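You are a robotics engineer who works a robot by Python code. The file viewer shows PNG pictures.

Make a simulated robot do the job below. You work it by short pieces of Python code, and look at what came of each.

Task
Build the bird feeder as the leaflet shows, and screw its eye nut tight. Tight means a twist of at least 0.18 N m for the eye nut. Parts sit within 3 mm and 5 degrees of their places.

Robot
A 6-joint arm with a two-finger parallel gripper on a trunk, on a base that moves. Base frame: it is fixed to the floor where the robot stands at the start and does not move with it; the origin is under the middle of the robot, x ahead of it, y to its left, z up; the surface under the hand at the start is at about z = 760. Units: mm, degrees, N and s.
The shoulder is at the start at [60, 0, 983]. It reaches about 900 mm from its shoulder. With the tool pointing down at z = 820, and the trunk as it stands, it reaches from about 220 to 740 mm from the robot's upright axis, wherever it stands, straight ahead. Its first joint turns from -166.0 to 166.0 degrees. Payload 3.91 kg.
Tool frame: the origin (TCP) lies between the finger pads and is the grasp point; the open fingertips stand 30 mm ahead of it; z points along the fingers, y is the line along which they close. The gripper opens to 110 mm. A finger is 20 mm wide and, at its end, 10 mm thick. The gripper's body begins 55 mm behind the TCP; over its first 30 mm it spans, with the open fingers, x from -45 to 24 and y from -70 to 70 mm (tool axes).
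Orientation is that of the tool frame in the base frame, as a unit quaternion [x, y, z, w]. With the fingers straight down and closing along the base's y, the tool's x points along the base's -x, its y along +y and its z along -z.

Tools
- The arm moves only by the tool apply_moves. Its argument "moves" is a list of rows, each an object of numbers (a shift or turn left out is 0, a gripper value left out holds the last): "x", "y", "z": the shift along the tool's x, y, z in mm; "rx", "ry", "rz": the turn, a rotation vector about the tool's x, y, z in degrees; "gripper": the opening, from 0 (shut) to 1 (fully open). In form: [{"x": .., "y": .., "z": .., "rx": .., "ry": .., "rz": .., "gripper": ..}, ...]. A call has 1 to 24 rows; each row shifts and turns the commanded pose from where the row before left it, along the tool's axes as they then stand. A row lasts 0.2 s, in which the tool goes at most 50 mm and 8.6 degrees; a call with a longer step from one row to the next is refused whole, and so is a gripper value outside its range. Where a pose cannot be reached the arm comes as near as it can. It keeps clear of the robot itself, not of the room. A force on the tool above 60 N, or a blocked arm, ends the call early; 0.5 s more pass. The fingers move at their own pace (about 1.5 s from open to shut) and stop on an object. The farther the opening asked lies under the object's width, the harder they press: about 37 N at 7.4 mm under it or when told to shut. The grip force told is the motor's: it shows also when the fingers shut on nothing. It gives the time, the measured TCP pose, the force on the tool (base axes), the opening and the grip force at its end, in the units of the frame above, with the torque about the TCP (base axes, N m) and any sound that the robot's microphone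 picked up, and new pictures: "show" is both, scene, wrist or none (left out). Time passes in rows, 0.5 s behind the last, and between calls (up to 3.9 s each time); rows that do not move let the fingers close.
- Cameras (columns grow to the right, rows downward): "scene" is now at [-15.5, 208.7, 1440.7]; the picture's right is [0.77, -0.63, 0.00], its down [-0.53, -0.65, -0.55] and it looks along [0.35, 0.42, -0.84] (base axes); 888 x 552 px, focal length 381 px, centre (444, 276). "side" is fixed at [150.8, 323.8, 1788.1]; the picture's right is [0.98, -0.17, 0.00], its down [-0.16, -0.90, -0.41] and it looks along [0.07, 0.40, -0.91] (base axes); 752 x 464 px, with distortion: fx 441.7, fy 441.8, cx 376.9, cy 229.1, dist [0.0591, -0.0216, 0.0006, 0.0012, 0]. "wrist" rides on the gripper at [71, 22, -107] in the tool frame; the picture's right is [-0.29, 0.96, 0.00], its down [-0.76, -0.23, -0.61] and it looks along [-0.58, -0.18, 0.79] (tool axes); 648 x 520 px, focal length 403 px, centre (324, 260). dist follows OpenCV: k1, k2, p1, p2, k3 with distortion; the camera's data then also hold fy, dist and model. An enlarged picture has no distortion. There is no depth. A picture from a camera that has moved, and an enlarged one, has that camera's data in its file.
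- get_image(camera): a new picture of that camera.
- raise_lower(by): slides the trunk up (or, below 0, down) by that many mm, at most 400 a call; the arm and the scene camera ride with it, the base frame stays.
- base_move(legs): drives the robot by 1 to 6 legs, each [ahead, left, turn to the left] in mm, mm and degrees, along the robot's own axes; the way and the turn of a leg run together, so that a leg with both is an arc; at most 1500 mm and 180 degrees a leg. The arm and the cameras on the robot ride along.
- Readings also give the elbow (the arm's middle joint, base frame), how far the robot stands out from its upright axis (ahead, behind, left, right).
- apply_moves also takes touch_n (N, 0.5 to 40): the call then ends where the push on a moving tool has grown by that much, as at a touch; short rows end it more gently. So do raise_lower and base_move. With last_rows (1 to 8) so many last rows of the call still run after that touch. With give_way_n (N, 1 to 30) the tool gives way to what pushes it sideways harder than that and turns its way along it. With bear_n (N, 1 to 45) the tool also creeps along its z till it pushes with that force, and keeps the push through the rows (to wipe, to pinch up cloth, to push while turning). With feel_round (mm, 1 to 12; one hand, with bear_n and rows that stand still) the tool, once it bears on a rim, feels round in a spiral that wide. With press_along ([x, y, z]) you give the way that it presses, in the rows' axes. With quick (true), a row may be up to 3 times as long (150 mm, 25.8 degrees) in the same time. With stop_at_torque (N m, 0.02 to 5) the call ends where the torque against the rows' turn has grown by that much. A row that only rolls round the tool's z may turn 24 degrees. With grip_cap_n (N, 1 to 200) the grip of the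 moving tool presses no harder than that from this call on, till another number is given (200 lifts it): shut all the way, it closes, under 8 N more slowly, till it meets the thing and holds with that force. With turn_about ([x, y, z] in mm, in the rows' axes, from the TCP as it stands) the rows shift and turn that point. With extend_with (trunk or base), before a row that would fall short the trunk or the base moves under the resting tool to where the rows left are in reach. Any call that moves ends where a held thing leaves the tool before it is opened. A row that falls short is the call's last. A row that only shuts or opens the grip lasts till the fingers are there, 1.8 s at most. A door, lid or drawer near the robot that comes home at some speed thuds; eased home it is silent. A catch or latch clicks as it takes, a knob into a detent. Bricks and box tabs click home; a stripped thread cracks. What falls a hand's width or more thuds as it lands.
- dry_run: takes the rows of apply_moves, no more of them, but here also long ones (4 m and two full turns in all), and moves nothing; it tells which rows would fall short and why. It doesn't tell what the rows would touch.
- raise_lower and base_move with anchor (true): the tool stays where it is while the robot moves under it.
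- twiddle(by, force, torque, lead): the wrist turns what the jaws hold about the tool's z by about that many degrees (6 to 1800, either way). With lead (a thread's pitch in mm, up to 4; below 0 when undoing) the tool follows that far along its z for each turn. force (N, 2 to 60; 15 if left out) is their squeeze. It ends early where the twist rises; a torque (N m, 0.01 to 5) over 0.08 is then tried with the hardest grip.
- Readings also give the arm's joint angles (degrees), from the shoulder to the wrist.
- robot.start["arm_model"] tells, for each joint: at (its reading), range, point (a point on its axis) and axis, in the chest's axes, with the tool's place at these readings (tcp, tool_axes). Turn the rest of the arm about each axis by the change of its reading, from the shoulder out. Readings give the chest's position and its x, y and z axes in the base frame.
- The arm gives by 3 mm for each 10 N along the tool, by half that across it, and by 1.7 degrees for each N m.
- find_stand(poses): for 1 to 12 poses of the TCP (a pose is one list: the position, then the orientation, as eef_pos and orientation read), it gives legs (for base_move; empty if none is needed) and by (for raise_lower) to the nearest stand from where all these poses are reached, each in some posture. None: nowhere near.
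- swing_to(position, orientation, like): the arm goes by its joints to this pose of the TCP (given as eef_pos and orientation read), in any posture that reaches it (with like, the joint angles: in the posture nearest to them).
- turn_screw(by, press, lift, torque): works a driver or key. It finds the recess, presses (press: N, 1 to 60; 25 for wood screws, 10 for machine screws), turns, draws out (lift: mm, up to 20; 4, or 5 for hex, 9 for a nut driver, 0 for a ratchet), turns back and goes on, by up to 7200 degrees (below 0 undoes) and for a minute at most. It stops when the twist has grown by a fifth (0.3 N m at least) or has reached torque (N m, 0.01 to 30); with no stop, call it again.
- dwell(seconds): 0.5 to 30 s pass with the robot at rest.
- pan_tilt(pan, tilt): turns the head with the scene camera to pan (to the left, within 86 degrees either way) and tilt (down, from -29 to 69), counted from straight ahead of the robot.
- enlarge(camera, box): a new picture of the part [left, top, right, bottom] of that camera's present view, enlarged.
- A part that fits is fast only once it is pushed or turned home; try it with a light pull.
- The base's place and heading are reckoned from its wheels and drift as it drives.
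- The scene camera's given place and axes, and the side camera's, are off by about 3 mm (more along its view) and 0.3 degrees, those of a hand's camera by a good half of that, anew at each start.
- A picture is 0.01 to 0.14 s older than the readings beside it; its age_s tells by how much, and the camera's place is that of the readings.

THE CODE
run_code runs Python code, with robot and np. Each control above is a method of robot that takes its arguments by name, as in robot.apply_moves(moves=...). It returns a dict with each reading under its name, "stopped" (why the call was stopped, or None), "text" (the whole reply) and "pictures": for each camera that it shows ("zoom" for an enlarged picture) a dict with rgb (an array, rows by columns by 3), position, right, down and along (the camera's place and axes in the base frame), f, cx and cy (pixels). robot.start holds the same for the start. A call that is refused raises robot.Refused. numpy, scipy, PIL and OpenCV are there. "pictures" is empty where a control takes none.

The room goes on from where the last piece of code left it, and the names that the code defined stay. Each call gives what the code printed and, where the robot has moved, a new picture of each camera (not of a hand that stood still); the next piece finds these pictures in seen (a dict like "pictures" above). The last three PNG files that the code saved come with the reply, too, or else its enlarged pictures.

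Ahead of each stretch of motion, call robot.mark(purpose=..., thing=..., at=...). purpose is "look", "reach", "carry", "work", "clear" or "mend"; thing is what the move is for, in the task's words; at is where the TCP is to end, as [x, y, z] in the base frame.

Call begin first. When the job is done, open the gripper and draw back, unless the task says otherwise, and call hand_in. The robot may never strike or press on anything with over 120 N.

Request:
begin()

```text
The code runs in /workdir/runs/start0.
time: 0.0
eef_pos: [239.6, 310.1, 1043.5]
orientation: [0.001, 1.0, 0.0, 0.0]
wrist_force: [0.4, -1.2, -0.7]
wrist_torque: [0.0, -0.03, 0.01]
finger_gap: 109.8
grasp_force: 0.0
joint angles: [-59.9, 10.1, 0.0, 91.6, 0.0, 78.3, 59.9]
elbow: [77.6, 28.5, 1345.5]
trunk travel left (down, up): [-423.0, 167.0]
robot x, y, heading: [2.0, 0.2, -0.0]
stands out: [296.0, 296.0, 380.0, 296.0]
chest position: [0.6, 1.9, 982.5]
chest axes: [[1.0, 0.0, 0.0], [0.0, 1.0, -0.001], [0.0, 0.001, 1.0]]
head pan, tilt: [50.8, 56.8]
at 0 s; pictures: scene, wrist, side
```

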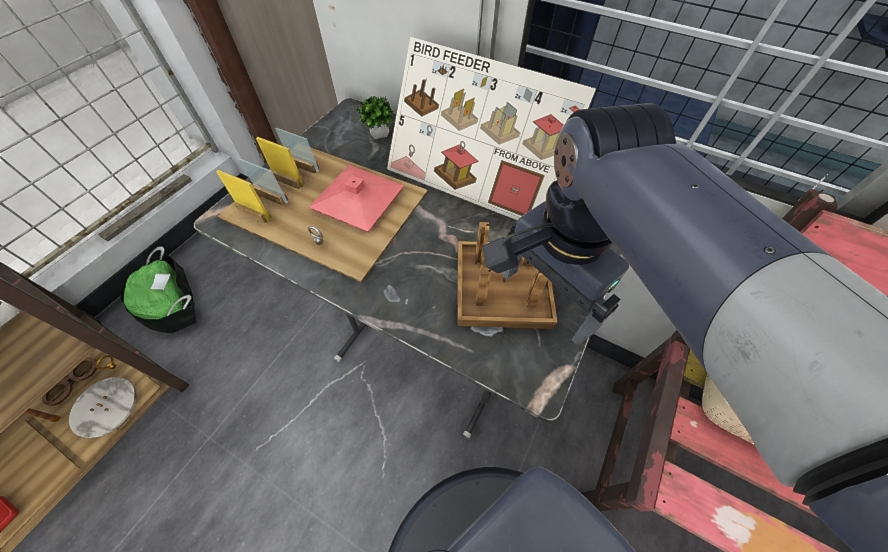

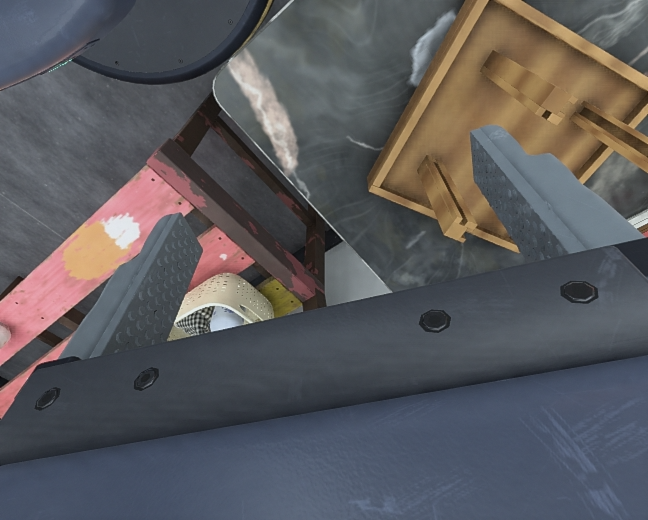

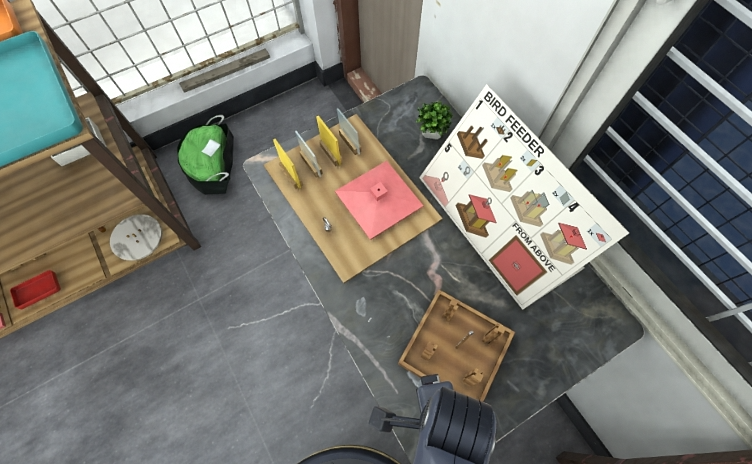

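```python
import json
from PIL import Image
print({k:(v if k not in('pictures',) else list(v.keys())) for k,v in robot.start.items() if k!='text'})
for c,p in robot.start['pictures'].items():
    print(c,{k:v for k,v in p.items() if k!='rgb'})
def zoom(cam,box,name=None):
    r=robot.enlarge(camera=cam,box=box)
    p=r['pictures']['zoom']
    if name: Image.fromarray(p['rgb']).save(name)
    return p
a=zoom('scene',[385,30,605,220],'a.png'); b=zoom('side',[410,80,640,310],'b.png')
print(a['rgb'].shape,{k:v for k,v in a.items() if k!='rgb'})
```

```text
{'stopped': None, 'time': 0.0, 'eef_pos': [239.6, 310.1, 1043.5], 'orientation': [0.001, 1.0, 0.0, 0.0], 'wrist_force': [0.4, -1.2, -0.7], 'wrist_torque': [0.0, -0.03, 0.01], 'finger_gap': 109.8, 'grasp_force': 0.0, 'joint angles': [-59.9, 10.1, 0.0, 91.6, 0.0, 78.3, 59.9], 'elbow': [77.6, 28.5, 1345.5], 'trunk travel left (down, up)': [-423.0, 167.0], 'robot x, y, heading': [2.0, 0.2, -0.0], 'stands out': [296.0, 296.0, 380.0, 296.0], 'chest position': [0.6, 1.9, 982.5], 'chest axes': [[1.0, 0.0, 0.0], [0.0, 1.0, -0.001], [0.0, 0.001, 1.0]], 'head pan, tilt': [50.8, 56.8], 'pictures': ['scene', 'wrist', 'side'], 'arm_model': {'at': [-59.91, 10.11, 0.0, 91.62, 0.0, 78.27, 59.91], 'range': [[-164.0, 164.0], [-84.0, 118.0], [0.0, 0.0], [2.0, 152.0], [-164.0, 164.0], [-115.0, 115.0], [-172.0, 172.0]], 'point': [[60.0, -0.8, -165.5], [60.0, -1.0, 0.2], [69.6, 15.5, 107.7], [77.2, 28.4, 363.8], [126.9, 114.2, 312.7], [239.1, 307.8, 266.4], [239.1, 307.9, 196.4]], 'axis': [[0.0, 0.001, -1.0], [-0.8653, 0.5013, 0.0005], [0.0, 0.0, 0.0], [-0.8653, 0.5013, 0.0005], [0.4909, 0.8474, -0.2025], [-0.8653, 0.5013, 0.0004], [0.0001, 0.001, -1.0]], 'slides': [False, False, False, False, False, False, False], 'tcp': [239.1, 308.0, 61.4],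 'tool_axes': [[-1.0, 0.0, -0.0001], [0.0, 1.0, 0.001], [0.0001, 0.001, -1.0]]}}
scene {'position': array([ -15.5,  208.7, 1440.7]), 'right': array([ 7.748e-01, -6.322e-01,  6.000e-04]), 'down': array([-0.5288, -0.6487, -0.5473]), 'along': array([ 0.3464,  0.4238, -0.8369]), 'f': 380.8, 'cx': 444.0, 'cy': 276.0, 'age_s': 0.122}
wrist {'position': array([ 167.9,  331.5, 1151.6]), 'right': array([ 2.904e-01,  9.569e-01, -8.000e-04]), 'down': array([ 0.7597, -0.23  ,  0.6083]), 'along': array([ 0.5819, -0.1772, -0.7937]), 'f': 402.8, 'cx': 324.0, 'cy': 260.0, 'age_s': 0.125}
side {'position': array([ 150.8,  323.8, 1788.1]), 'right': array([ 0.9849, -0.1733,  0.    ]), 'down': array([-0.1582, -0.8991, -0.4081]), 'along': array([ 0.0707,  0.4019, -0.913 ]), 'f': 441.7, 'cx': 376.9, 'cy': 229.1, 'fy': 441.8, 'dist': array([ 0.0591, -0.0216,  0.0006,  0.0012,  0.    ]), 'model': 'radial', 'age_s': 0.132}
(552, 888, 3) {'position': array([ -15.5,  208.7, 1440.7]), 'right': array([ 7.748e-01, -6.322e-01,  6.000e-04]), 'down': array([-0.5288, -0.6487, -0.5473]), 'along': array([ 0.3464,  0.4238, -0.8369]), 'f': 1106.3, 'cx': 295.8, 'cy': 714.7, 'age_s': 0.122}
at 0 s; pictures: a.png, b.png
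```

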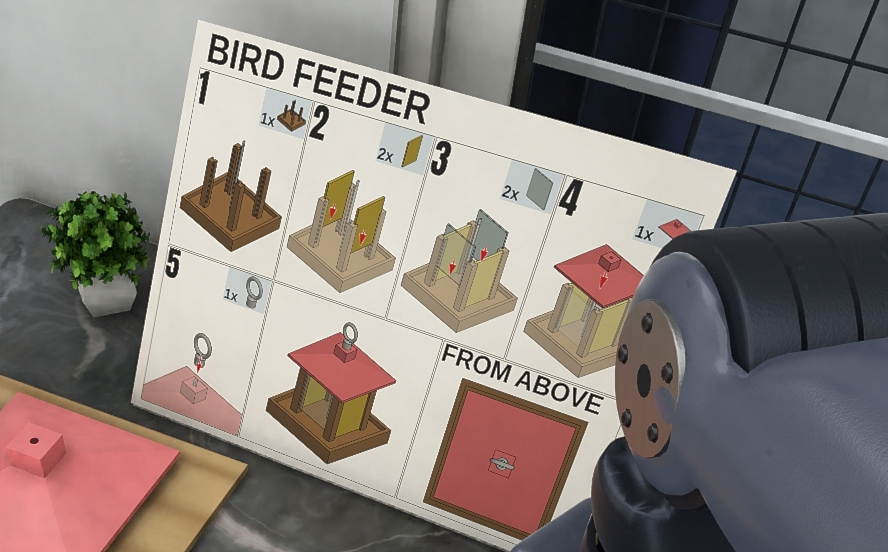

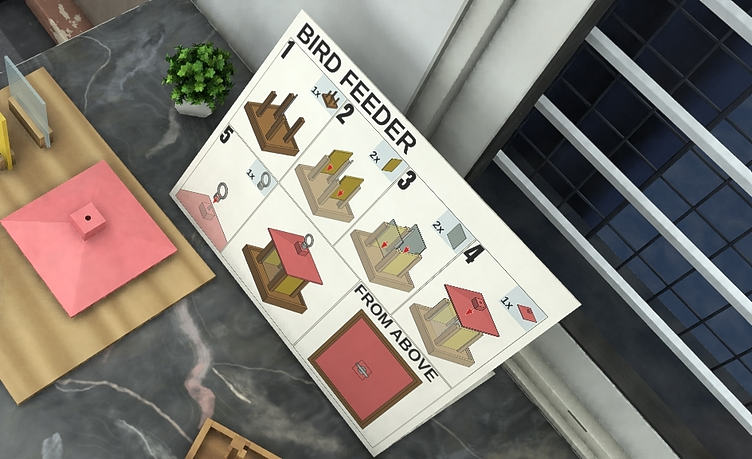

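```python
a=zoom('scene',[400,55,500,135],'a.png'); b=zoom('scene',[470,75,590,165],'b.png'); c=zoom('scene',[385,115,500,195],'c.png')
```

```text
at 0 s; pictures: a.png, b.png, c.png
```

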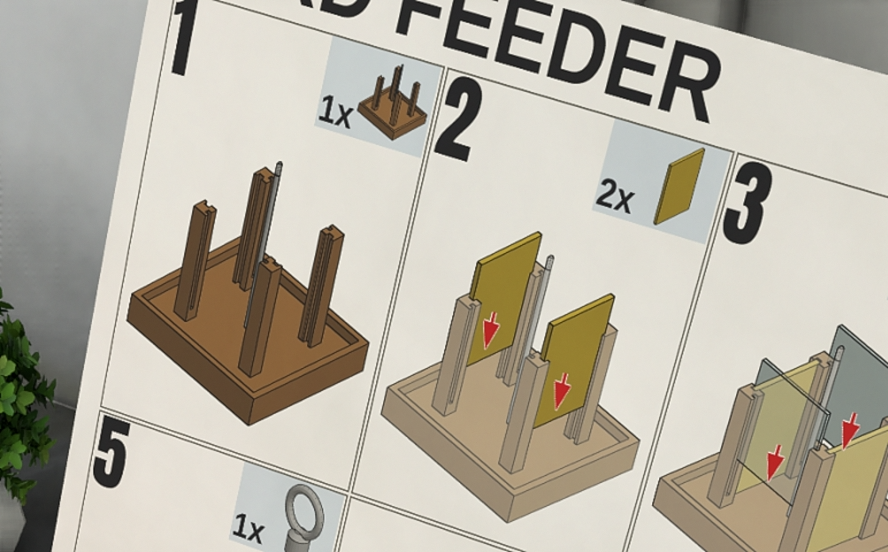

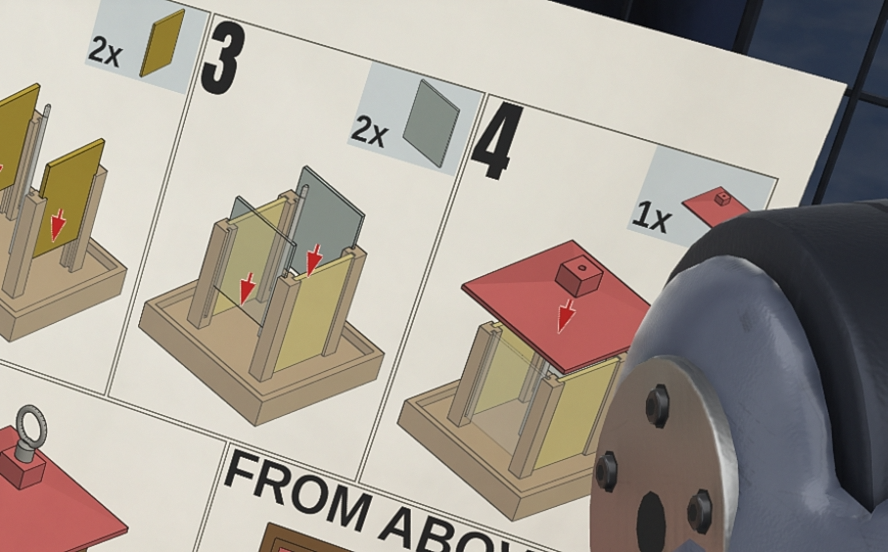

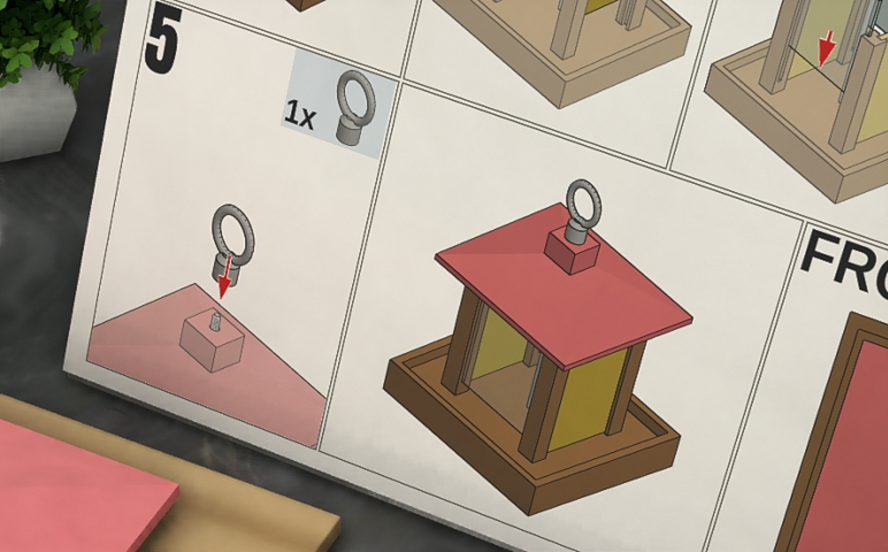

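```python
Zb_side=zoom('side',[385,283,530,408],'a.png'); Zb_scene=zoom('scene',[440,215,580,335],'b.png'); Zb_wr=zoom('wrist',[360,0,648,260],'c.png')
```

```text
at 0 s; pictures: a.png, b.png, c.png
```

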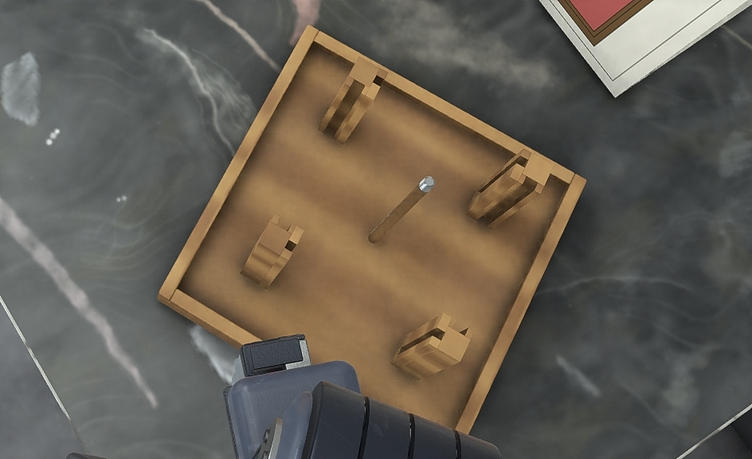

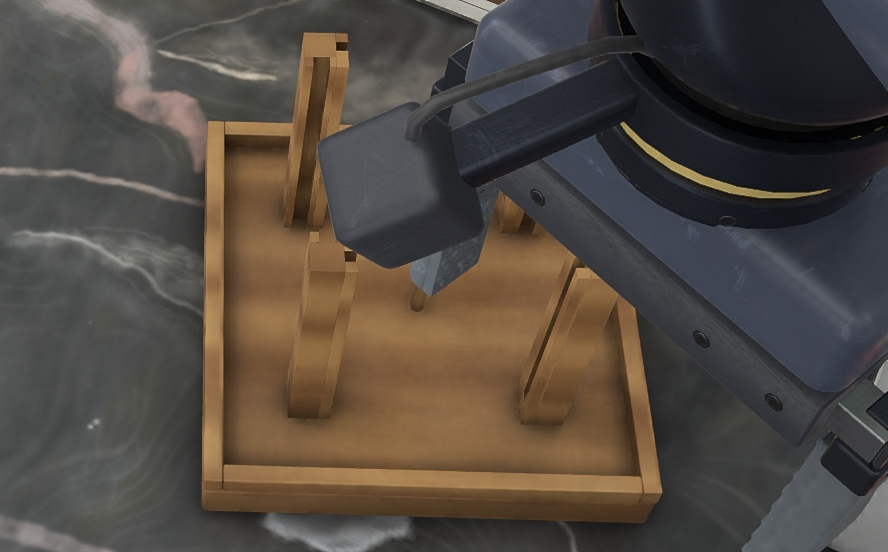

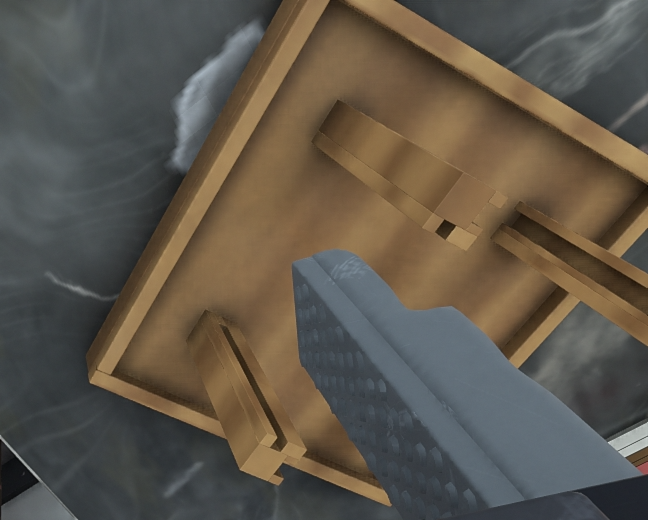

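```python
Zp_side=zoom('side',[255,100,385,195],'a.png'); Zp_scene=zoom('scene',[200,120,340,228],'b.png'); Zr_scene=zoom('scene',[290,155,420,255],'c.png')
```

```text
at 0 s; pictures: a.png, b.png, c.png
```

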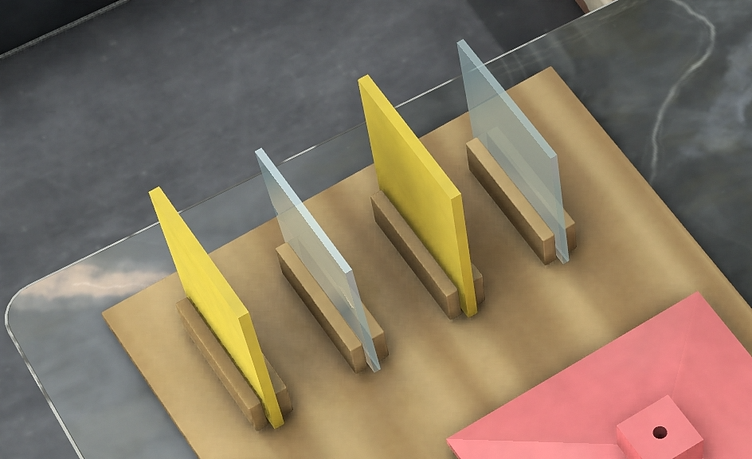

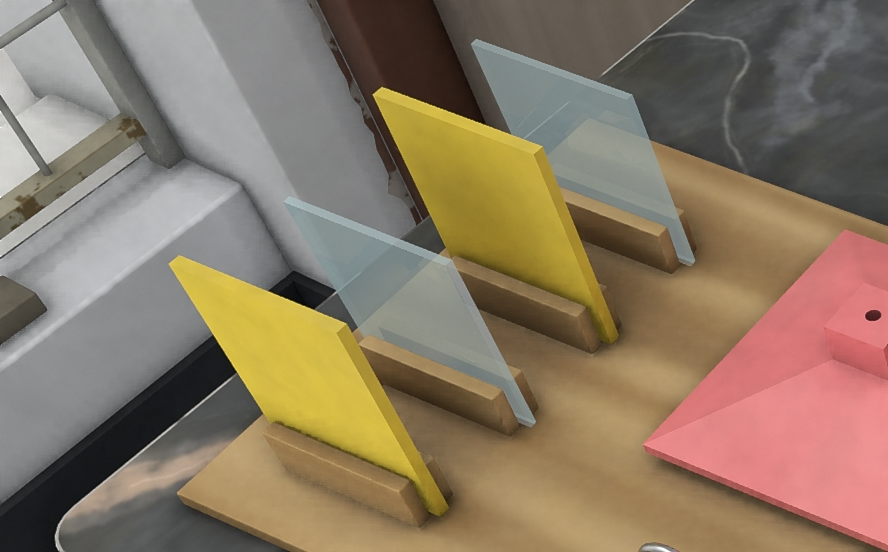

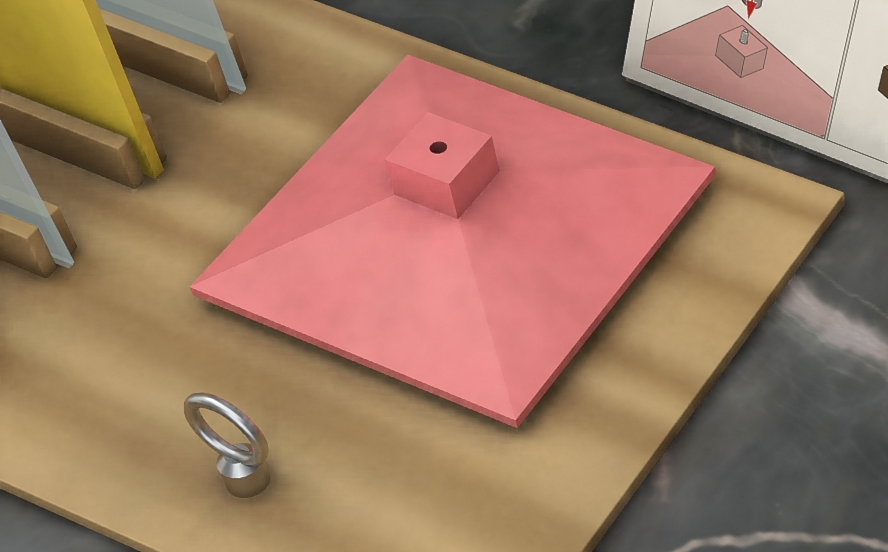

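```python
import cv2
from scipy.spatial.transform import Rotation as Rot
from scipy.optimize import least_squares
def ray(p,u,v):
    d=np.array(p['along'])+np.array(p['right'])*(u-p['cx'])/p['f']+np.array(p['down'])*(v-p['cy'])/p.get('fy',p['f'])
    return np.array(p['position'],float),d/np.linalg.norm(d)
def proj(p,X):
    X=np.atleast_2d(np.array(X,float))-np.array(p['position'])
    z=X@np.array(p['along'])
    return np.stack([p['cx']+p['f']*(X@np.array(p['right']))/z,p['cy']+p.get('fy',p['f'])*(X@np.array(p['down']))/z],1)
def onz(p,u,v,z):
    o,d=ray(p,u,v); return o+d*(z-o[2])/d[2]
def tri(obs):
    A=np.zeros((3,3));b=np.zeros(3)
    for p,u,v in obs:
        o,d=ray(p,u,v);M=np.eye(3)-np.outer(d,d);A+=M;b+=M@o
    X=np.linalg.solve(A,b)
    res=[float(np.linalg.norm(np.cross(X-ray(p,u,v)[0],ray(p,u,v)[1]))) for p,u,v in obs]
    return X,res
def crop(p,box,s,name=None,step=10,segs=None,gain=1.0):
    img=p['rgb'] if isinstance(p,dict) else p
    l,t,r,b=box
    M=np.array([[s,0,(-l+0.5)*s-0.5],[0,s,(-t+0.5)*s-0.5]],float)
    im=cv2.warpAffine(img,M,(int((r-l)*s),int((b-t)*s)),flags=cv2.INTER_CUBIC)
    if gain!=1: im=np.clip((im.astype(float)-im.mean())*gain+128,0,255).astype(np.uint8)
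    im=np.ascontiguousarray(im)
    # coordinates: continuous, pixel i spans i..i+1
    if step:
        for x in range((l//step+1)*step,r,step):
            X=int((x-l)*s); cv2.line(im,(X,0),(X,8),(255,255,255),1)
            if x%(2*step)==0: cv2.putText(im,str(x),(X-12,20),0,0.4,(255,255,255),1)
        for y in range((t//step+1)*step,b,step):
            Y=int((y-t)*s); cv2.line(im,(0,Y),(8,Y),(255,255,255),1)
            if y%(2*step)==0: cv2.putText(im,str(y),(10,Y+4),0,0.4,(255,255,255),1)
    if segs is not None:
        for A,B in segs:
            q=(proj(p,[A,B])-[l,t])*s-0.5
            cv2.line(im,tuple((q[0]*16).astype(int).tolist()),tuple((q[1]*16).astype(int).tolist()),(0,255,255),1,cv2.LINE_AA,4)
    if name: Image.fromarray(im).save(name)
    return im
S1=zoom('side',[398,283,523,360]); S2=zoom('side',[392,322,517,399])
print(S1['rgb'].shape,S1['f'],S1['cx'],S1['cy'],S1.get('fy'))
Image.fromarray(S1['rgb']).save('a.png');Image.fromarray(S2['rgb']).save('b.png')
```

```text
(459, 752, 3) 2641.8 -120.1 -319.6 None
at 0 s; pictures: a.png, b.png
```

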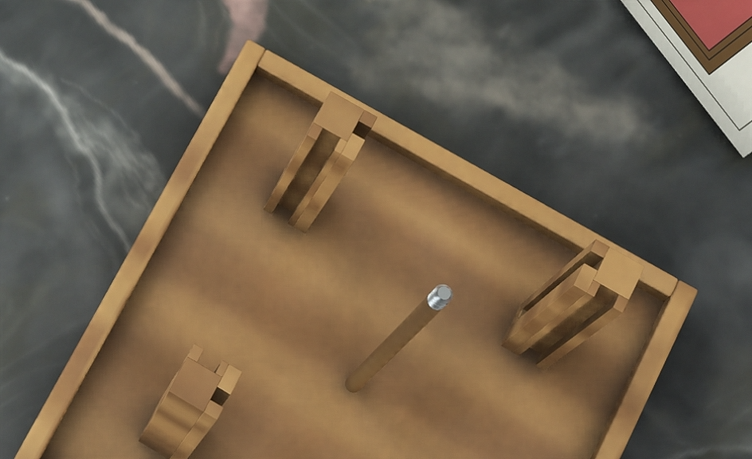

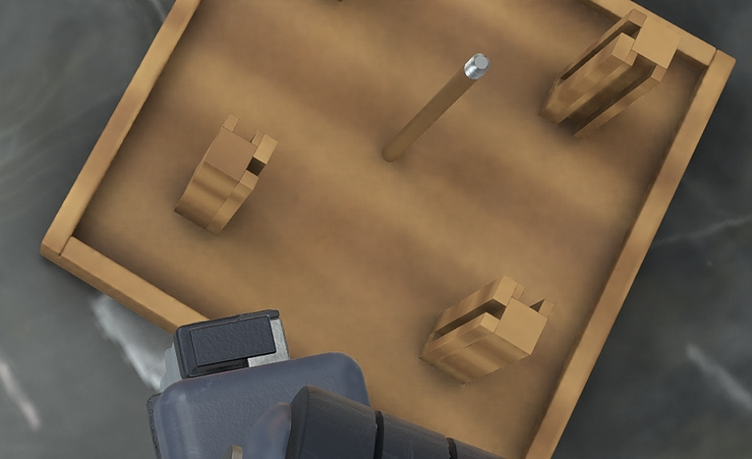

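```python
ims=[crop(S1,(300,80,390,170),6),crop(S1,(565,225,655,315),6),crop(S2,(195,105,285,195),6),crop(S2,(470,270,560,360),6)]
Image.fromarray(np.vstack([np.hstack(ims[:2]),np.hstack(ims[2:])])).save('a.png')
ims=[crop(Zb_scene,(280,15,370,105),6),crop(Zb_scene,(290,210,380,300),6),crop(Zb_wr,(418,165,508,255),6),crop(Zb_wr,(225,405,315,495),6)]
Image.fromarray(np.vstack([np.hstack(ims[:2]),np.hstack(ims[2:])])).save('b.png')
W1=zoom('wrist',[520,60,628,147],'c.png')
```

```text
at 0 s; pictures: a.png, b.png, c.png
```

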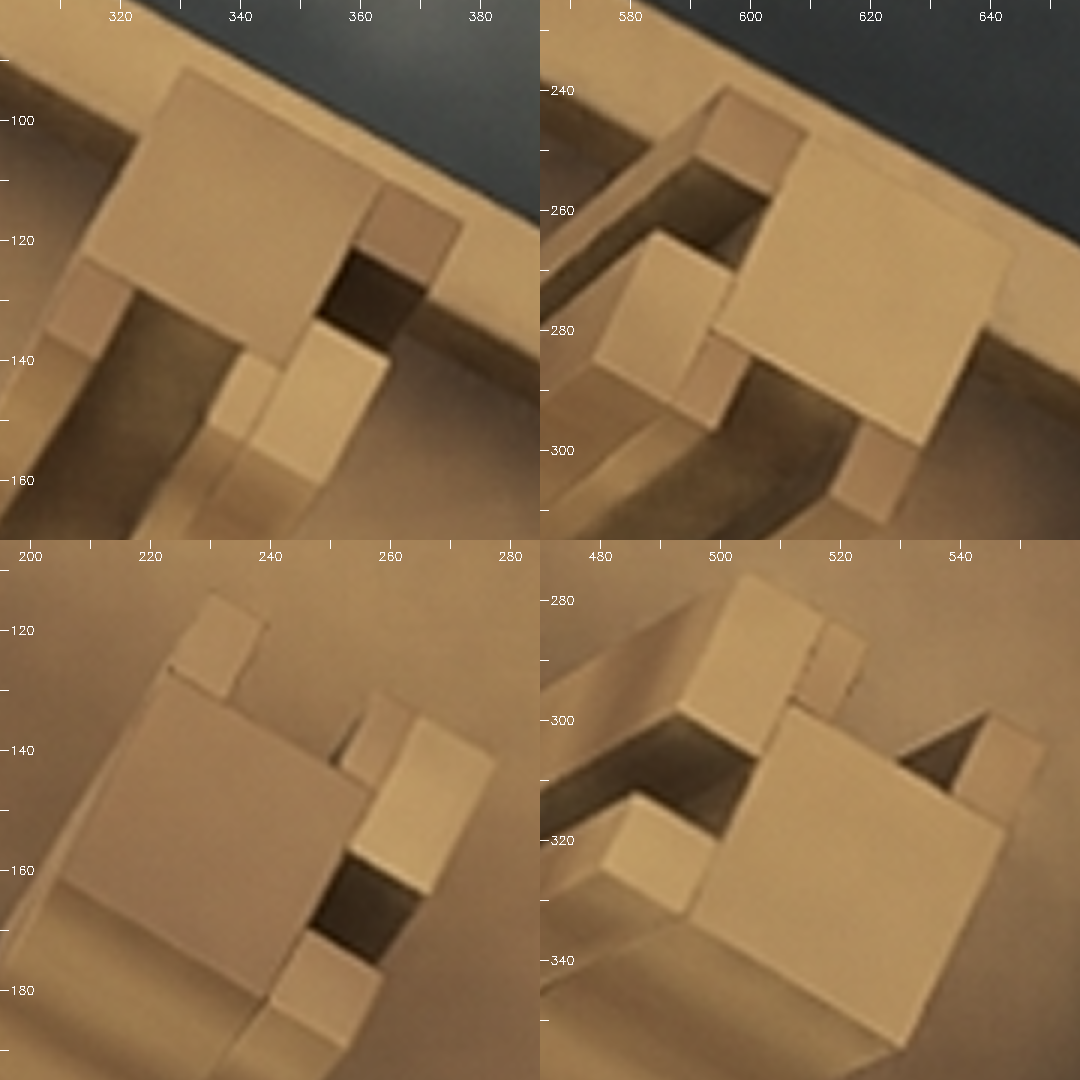

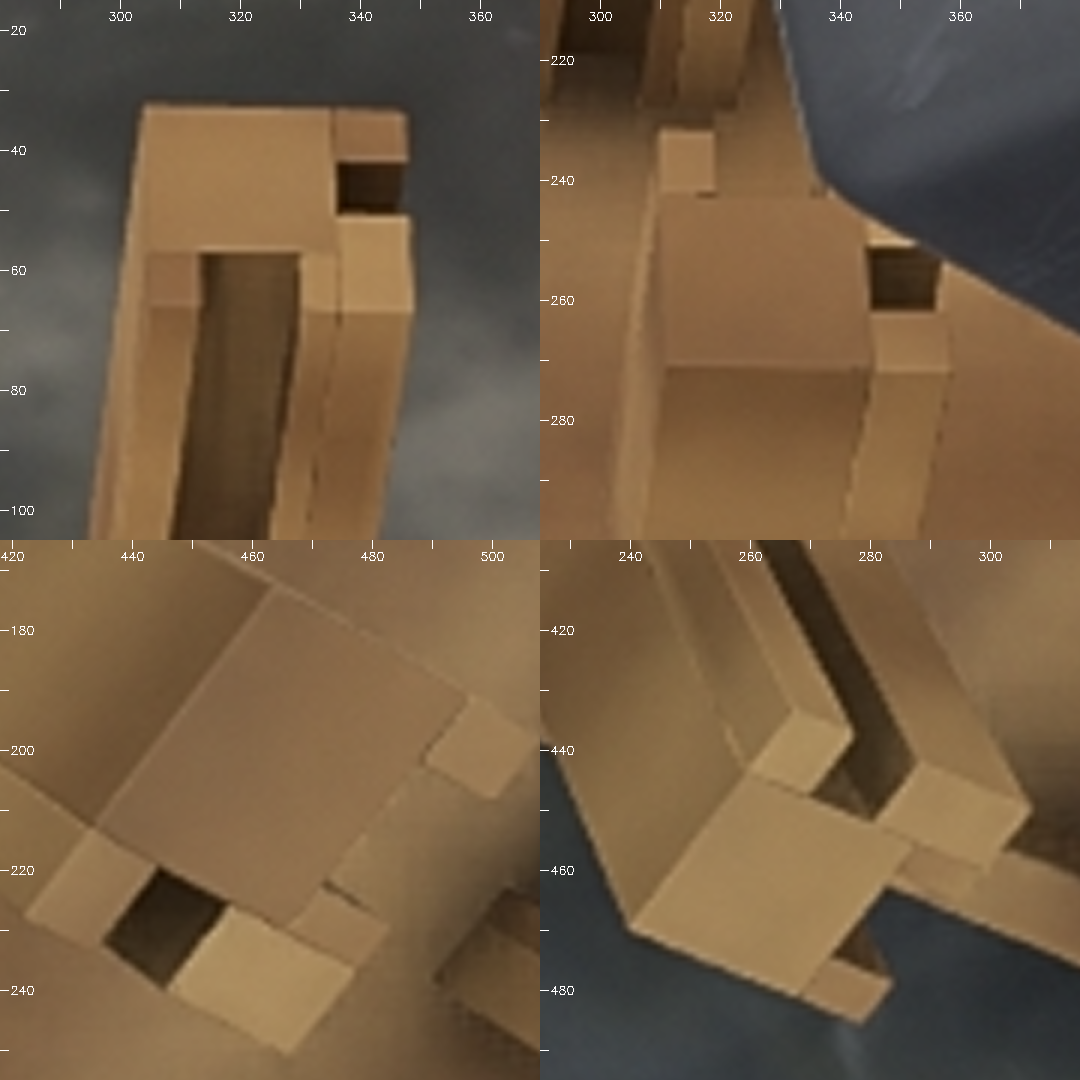

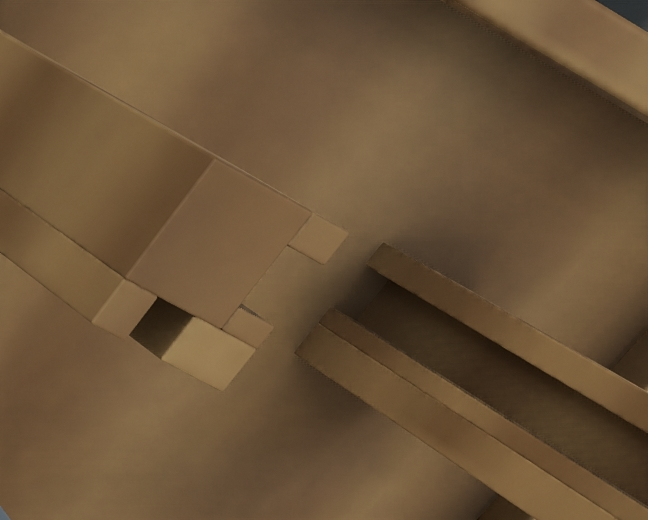

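```python
keys=['o','cu','ci','cv','nl','nob','nom','nib','nim','wob','wib','wom','wim','fi']
def postpts(g):
    a,b,c,gd,l1,w1,l2,w2=g
    return dict(o=(a,b),cu=(a-c,b),ci=(a-c,b-c),cv=(a,b-c),nl=(a-c-gd,b),nob=(a-c,b-l2),nom=(a-c-gd,b-l2),nib=(a-c,b-l2-w2),nim=(a-c-gd,b-l2-w2),
      wob=(a-l1,b-c),wib=(a-l1-w1,b-c),wom=(a-l1,b-c-gd),wim=(a-l1-w1,b-c-gd),fi=(a-c-gd,b-c-gd),wl=(a,b-c-gd))
sg=dict(A=(-1,1),B=(1,1),C=(-1,-1),D=(1,-1))
OB=[('side',S1,'A',dict(o=(331,91),cu=(364,110),ci=(346.8,141.2),cv=(313.8,122.2),nl=(377.2,117.2),nob=(358.8,121),nom=(371.3,128.2),nib=(352.3,132.8),nim=(365,140),wob=(322.5,128),wib=(340.8,137.7),wom=(315.8,139.7),wim=(334.2,150),fi=(353.5,160.8))),
('side',S1,'B',dict(o=(643.8,266.3),cu=(609.7,247),ci=(593.7,279.3),cv=(628.5,299.3),nl=(596.2,239.3),nob=(603.8,258.2),nom=(590.7,251),nib=(597.8,270.5),nim=(584.5,263.3),wob=(618.7,294.3),wib=(600.5,284.2),wom=(613,307.2),wim=(594.3,296.8),fi=(573.8,285))),
('side',S2,'C',dict(o=(205,161.3),cu=(239.2,181.2),ci=(257.3,147),cv=(223.2,127),nl=(252.5,189.7),nob=(246.3,168.7),nom=(259.2,176.3),nib=(253,156.5),nim=(266.2,164.2),wob=(232.7,131.7),wib=(250.8,142.5),wom=(239.7,119),wim=(257.7,129.8),fi=(277.8,141.5))),
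('side',S2,'D',dict(o=(530.5,354.7),cu=(494.3,333),ci=(511.8,297),cv=(547.7,318),nl=(479.8,324.7),nob=(500,320),nom=(486,312),nib=(506.7,306.3),nim=(493,298),wob=(538.2,312),wib=(518.8,300.3),wom=(544.7,298.3),wim=(524.8,286.7),fi=(504.2,275.2))),
('scene',Zb_scene,'A',dict(o=(304.2,32.3),cu=(335.5,33),ci=(336,57.3),cv=(304.5,56.8),nl=(347.7,33.3),nob=(336,41.8),nom=(348,42),nib=(336,50.7),nim=(348.3,50.8),wob=(313.5,57.2),wib=(330,57.3),wom=(313.5,66.2),wim=(330.2,66.7),fi=(348.8,66.8))),
('scene',Zb_scene,'C',dict(o=(310.8,271),cu=(345.2,271.5),cv=(310,242.3),nl=(358.3,271.8),nob=(345,261.7),nib=(344.5,251),wob=(319.3,242.3),wom=(319,231.7))),
('wrist',Zb_wr,'C',dict(o=(463.7,172.3),cu=(433.5,212.8),ci=(465.5,230),cv=(496.3,190.3),nl=(422,227.7),nob=(444.5,219.3),nib=(456,225.7),nim=(445.7,240),wob=(488.5,201.7),wib=(472.2,222),wom=(500.5,208.2),wim=(483,229.2),fi=(466.2,250.8))),
('wrist',Zb_wr,'D',dict(o=(240,470),cu=(259.5,443.3),ci=(287.5,455.8),cv=(268.3,481.2),nl=(267.3,433),nob=(270,447.8),nom=(277.2,437.3),nib=(280.5,452),nim=(287.8,441.7),wob=(273.7,474.3),wib=(282.5,462.8),wom=(283.7,478.7),fi=(306.8,449.7)))]
def adj(p,d):
    q=dict(p);R=Rot.from_rotvec(np.radians(d[3:6])).as_matrix()
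    q['position']=np.array(p['position'])+d[:3]
    for k in('right','down','along'): q[k]=R@np.array(p[k])
    return q
def bw(B,u,v,dz=0):
    t=np.radians(B[3]); return np.array([B[0]+u*np.cos(t)-v*np.sin(t),B[1]+u*np.sin(t)+v*np.cos(t),B[2]+dz])
def res(x):
    B=x[:4];g=x[4:12];D=dict(side=x[12:18],scene=x[18:24],wrist=x[24:30]);pp=postpts(g);r=[]
    for c,p,P,o in OB:
        q=adj(p,D[c])
        for k,uv in o.items():
            r+=list((proj(q,bw(B,pp[k][0]*sg[P][0],pp[k][1]*sg[P][1]))[0]-uv)/0.5)
    for c,s in(('side',1),('scene',1),('wrist',.55)): r+=list(D[c][:3]/(2.5*s))+list(D[c][3:]/(0.25*s))
    return np.array(r)
x0=np.r_[370,410,880,-40,55,55,13,5,3.5,7,4,5,np.zeros(18)]
s=least_squares(res,x0);np.set_printoptions(precision=2,suppress=True,linewidth=150)
print(s.x[:4],s.x[4:12],s.x[12:].reshape(3,6),np.sqrt(np.mean(s.fun**2)))
print(np.sqrt(np.diag(np.linalg.inv(s.jac.T@s.jac)))[:12])
fit0=s.x.copy()
P1=zoom('side',[258,103,383,180]);P2=zoom('side',[258,125,383,202]);Q1=zoom('scene',[195,122,343,214]);Q2=zoom('scene',[195,140,343,232])
crop(P2,(110,60,420,400),3,'a.png',10);crop(Q2,(110,100,560,510),2.5,'b.png',10)
```

```text
[352.75 452.91 894.13 -40.91] [59.09 59.1  12.95  4.93  3.48  6.82  4.57  4.81] [[ 0.19  0.49 -0.37 -0.03  0.04 -0.12]
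 [ 2.5  -2.16  1.46 -0.06 -0.27 -0.  ]
 [-0.81  0.5  -0.33 -0.01  0.05  0.  ]] 0.6408573185093738
[1.59 1.51 2.19 0.12 0.26 0.26 0.07 0.04 0.05 0.07 0.06 0.07]
at 0 s; pictures: a.png, b.png
```

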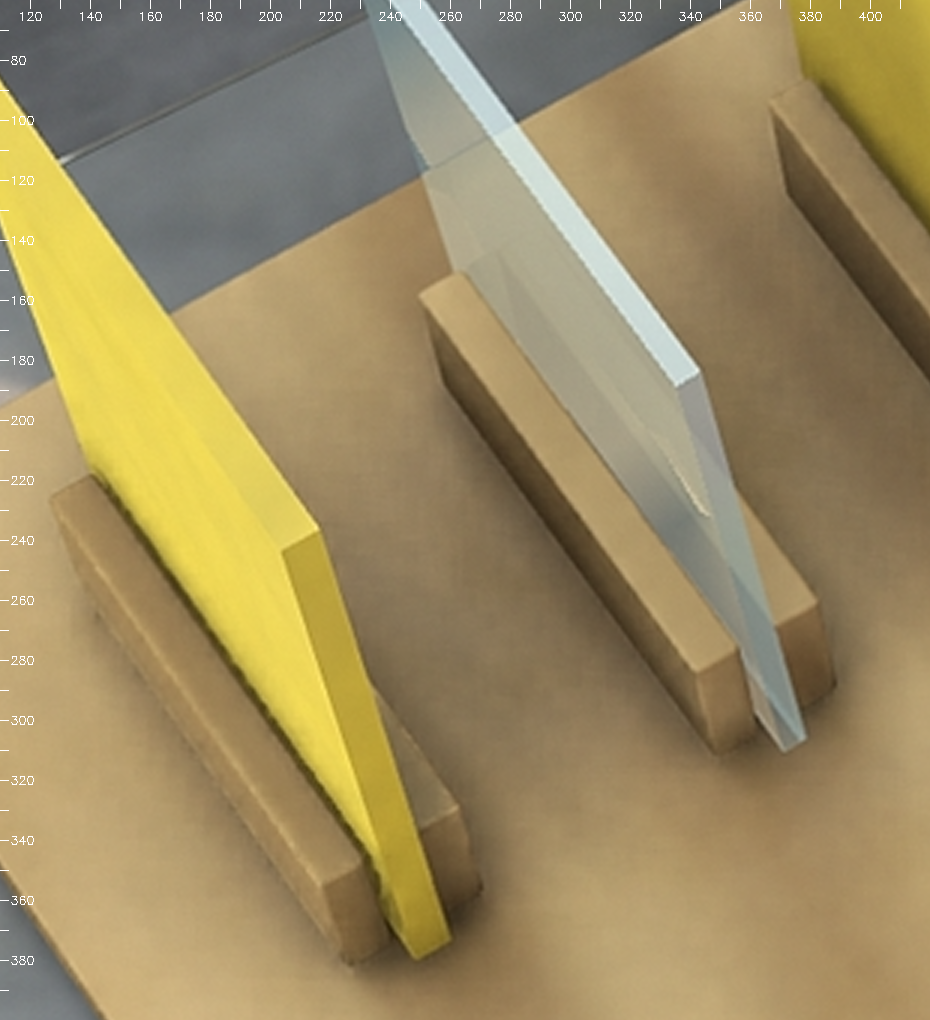

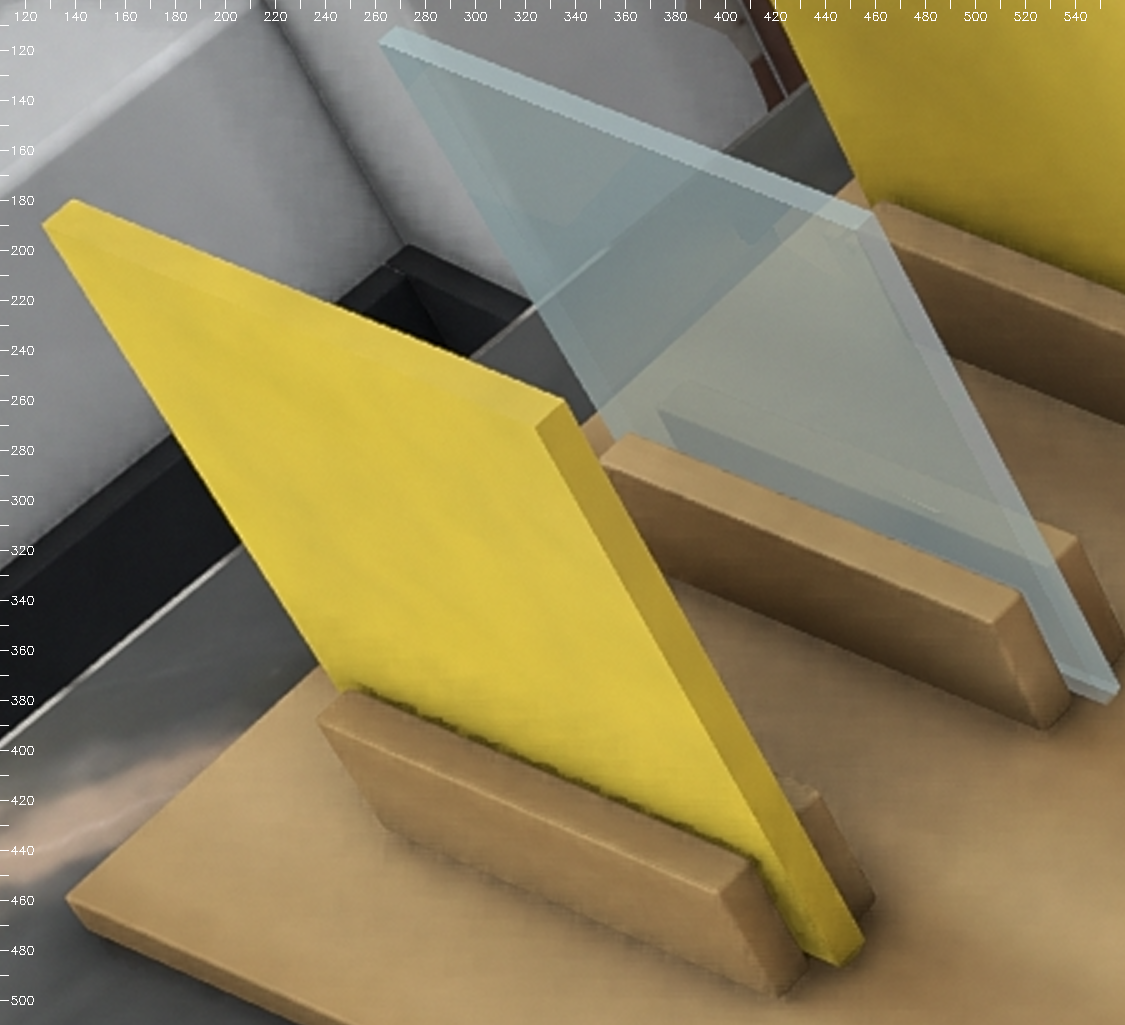

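```python
PO={'Y1':dict(side=[(149,191),(159,187),(239,316),(249,311),(273,428),(283,423)],scene=[(168,264),(179,255),(336,332),(346,322),(439,517),(448,509)]),
'G1':dict(side=[(255,151),(262,148),(346,273),(353,269),(374,372),(381,368)],scene=[(284,202),(290,196),(446,266),(453,260),(531,427),(535,421)]),
'Y2':dict(side=[(358,79),(368,74),(451,198),(461,194),(467,317),(477,313)],scene=[(373,95),(382,87),(534,154),(543,146),(611,345),(619,337)]),
'G2':dict(side=[(457,42),(464,39),(550,158),(557,155),(562,263),(569,260)],scene=[(471,44),(477,39),(627,99),(633,94),(690,266),(695,261)])}
Dc=dict(side=fit0[12:18],scene=fit0[18:24])
for n,o in PO.items():
    X=[tri([(adj(Zp_side,Dc['side']),*a),(adj(Zp_scene,Dc['scene']),*b)]) for a,b in zip(o['side'],o['scene'])]
    print(n,[(x[0].round(1),round(x[1][0],1)) for x in X])
R_side=zoom('side',[315,160,440,242],'a.png');R_scene=zoom('scene',[280,160,428,252],'b.png')
N_side=zoom('side',[270,190,395,267])
Image.fromarray(np.hstack([crop(N_side,(290,150,400,270),5),crop(R_scene,(150,380,270,520),30/7)[:600]])).save('c.png')
```

```text
Y1 [(array([  12. , 1005.3,  880.9]), 0.0), (array([  17.6, 1005.6,  882.4]), 0.1), (array([ 49.9, 923. , 880.7]), 0.0), (array([ 55.2, 923.9, 882.3]), 0.1), (array([ 48.9, 922.1, 769.4]), 0.3), (array([ 54.4, 924.8, 768.7]), 0.2)]
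G1 [(array([  66.8, 1029.4,  869.1]), 0.2), (array([  70.5, 1030. ,  870. ]), 0.0), (array([104.3, 946.7, 868.9]), 0.0), (array([108.2, 948.4, 868.9]), 0.1), (array([107.1, 947.5, 769.1]), 0.3), (array([110.8, 949.8, 768.9]), 0.2)]
Y2 [(array([ 125.4, 1056.4,  881. ]), 0.1), (array([ 130.9, 1058.3,  881.6]), 0.0), (array([163. , 973.6, 881.2]), 0.2), (array([168.3, 974.3, 882.4]), 0.1), (array([162.4, 973.9, 768.6]), 0.3), (array([168. , 974.9, 769.7]), 0.1)]
G2 [(array([ 180. , 1080.8,  869.3]), 0.1), (array([ 183.9, 1081.9,  869.7]), 0.0), (array([217.2, 997. , 870.4]), 0.2), (array([221. , 998.1, 870.7]), 0.2), (array([220. , 999.8, 768.4]), 0.3), (array([ 224. , 1001.3,  768.4]), 0.0)]
at 0 s; pictures: a.png, b.png, c.png
```

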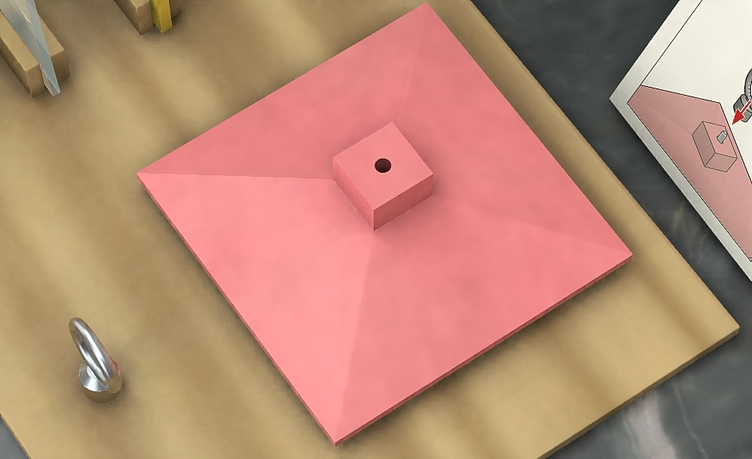

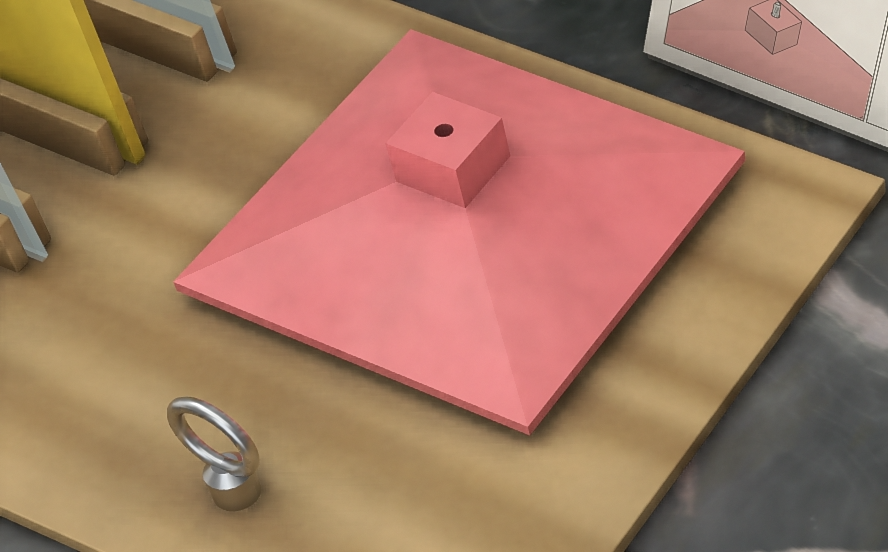

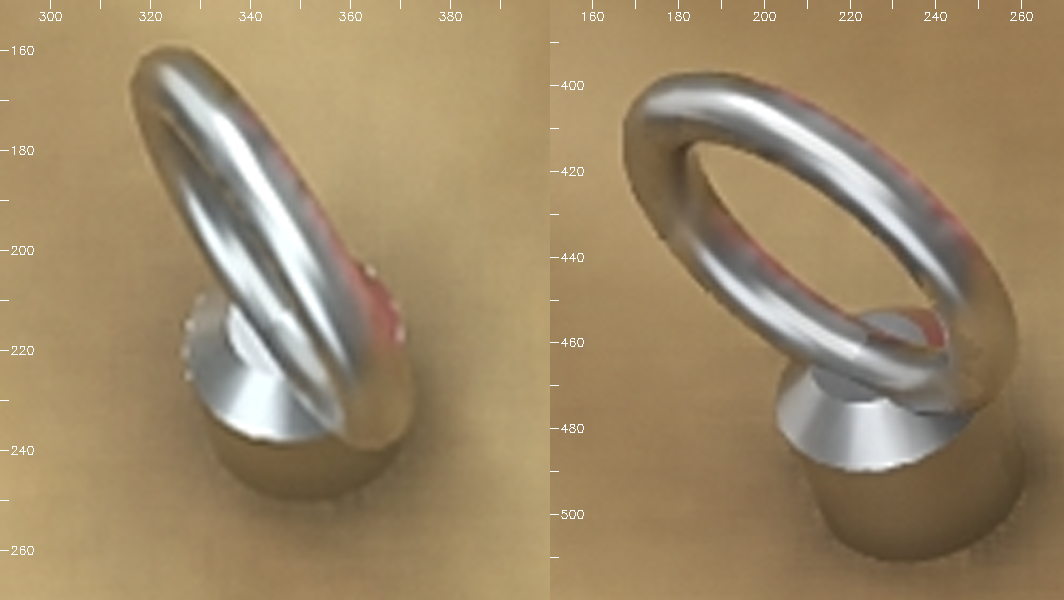

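```python
As=lambda p:adj(p,Dc['side']); Ac=lambda p:adj(p,Dc['scene'])
for n,a,b in [('roof L',(136,173),(174,283)),('roof far',(428,3),(412,30)),('roof R',(633,256),(745,152)),('roof near',(336,442),(529,428)),('hole',(383,165.5),(443.5,130.5)),
  ('kL',(332,157),(387,144)),('kfar',(392,122),(434,93)),('kR',(434,174),(503,117)),('knear',(373,210),(455,169)),('knear bot',(374,231),(465,207)),('kRbot',(433,195),(510,154))]:
    X,r=tri([(As(R_side),*a),(Ac(R_scene),*b)]);print(n,X,round(r[0],2))
for n,a,b in [('ring c',(344.5,199.5),(213,437)),('collar top',(349,218),(226,471)),('collar bottom',(352,230),(235,492))]:
    X,r=tri([(As(N_side),*a),(Ac(R_scene),*b)]);print(n,X,round(r[0],2))
B=fit0[:4]
for z in range(940,975,5): print(z,proj(As(S2),[B[0],B[1],z]))
for z in range(764,790,4): print(z,proj(As(S2),[B[0],B[1],z]),proj(Ac(Zb_scene),bw(B,-59.1,-59.1,z-B[2])))
print('tray',tri([(As(Zb_side),158,296),(Ac(Zb_scene),202,489)]),tri([(As(Zb_side),308,25),(Ac(Zb_scene),208,121)]))
print('table', [onz(Ac(robot.start['pictures']['scene']),u,v,760) for u,v in [(193,226),(553,421),(590,335),(350,98)]])
print('leaflet',[tri([(As(robot.start['pictures']['side']),*a),(Ac(robot.start['pictures']['scene']),*b)])[0] for a,b in [((487,85),(411,37)),((628,235),(597,88)),((420,176),(388,168))]])
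Image.fromarray(np.hstack([crop(S2,(450,40,510,100),8),crop(R_side,(355,135,415,195),8)])).save('a.png')
```

```text
roof L [140.37 893.79 778.65] 0.22
roof far [290.57 961.13 779.15] 0.14
roof R [357.55 810.64 779.92] 0.14
roof near [208.82 744.58 777.45] 0.13
hole [249.06 852.57 824.49] 0.06
kL [227.99 860.63 824.13] 0.51
kfar [257.33 873.87 823.79] 0.32
kR [270.56 843.95 825.13] 0.06
knear [240.71 830.6  825.83] 0.03
knear bot [241.07 830.79 805.62] 0.1
kRbot [270.27 843.88 806.15] 0.2
ring c [110.2  794.82 799.75] 0.07
collar top [109.98 795.7  779.54] 0.22
collar bottom [109.99 795.81 766.97] 0.22
940 [[472.23  71.04]]
945 [[475.27  67.97]]
950 [[478.35  64.88]]
955 [[481.46  61.74]]
960 [[484.6   58.58]]
965 [[487.78  55.37]]
970 [[490.99  52.13]]
764 [[382.87 161.11]] [[285.22 435.2 ]]
768 [[384.58 159.38]] [[285.89 430.84]]
772 [[386.3  157.64]] [[286.58 426.44]]
776 [[388.04 155.89]] [[287.27 422.01]]
780 [[389.79 154.13]] [[287.97 417.53]]
784 [[391.55 152.35]] [[288.67 413.01]]
788 [[393.32 150.56]] [[289.38 408.46]]
tray (array([218.09, 442.88, 782.52]), [0.647549164483944, 0.6475491644840662]) (array([342.68, 586.39, 790.01]), [0.20225016701509793, 0.20225016701504006])
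table [array([ -94.14, 1029.29,  760.  ]), array([230.09, 203.1 , 760.  ]), array([407.13, 265.89, 760.  ]), array([ 463.27, 1244.06,  760.  ])]
leaflet [array([ 512.48,  963.71, 1021.49]), array([ 670.5 ,  566.6 , 1025.86]), array([373.21, 909.31, 759.49])]
at 0 s; pictures: a.png
```

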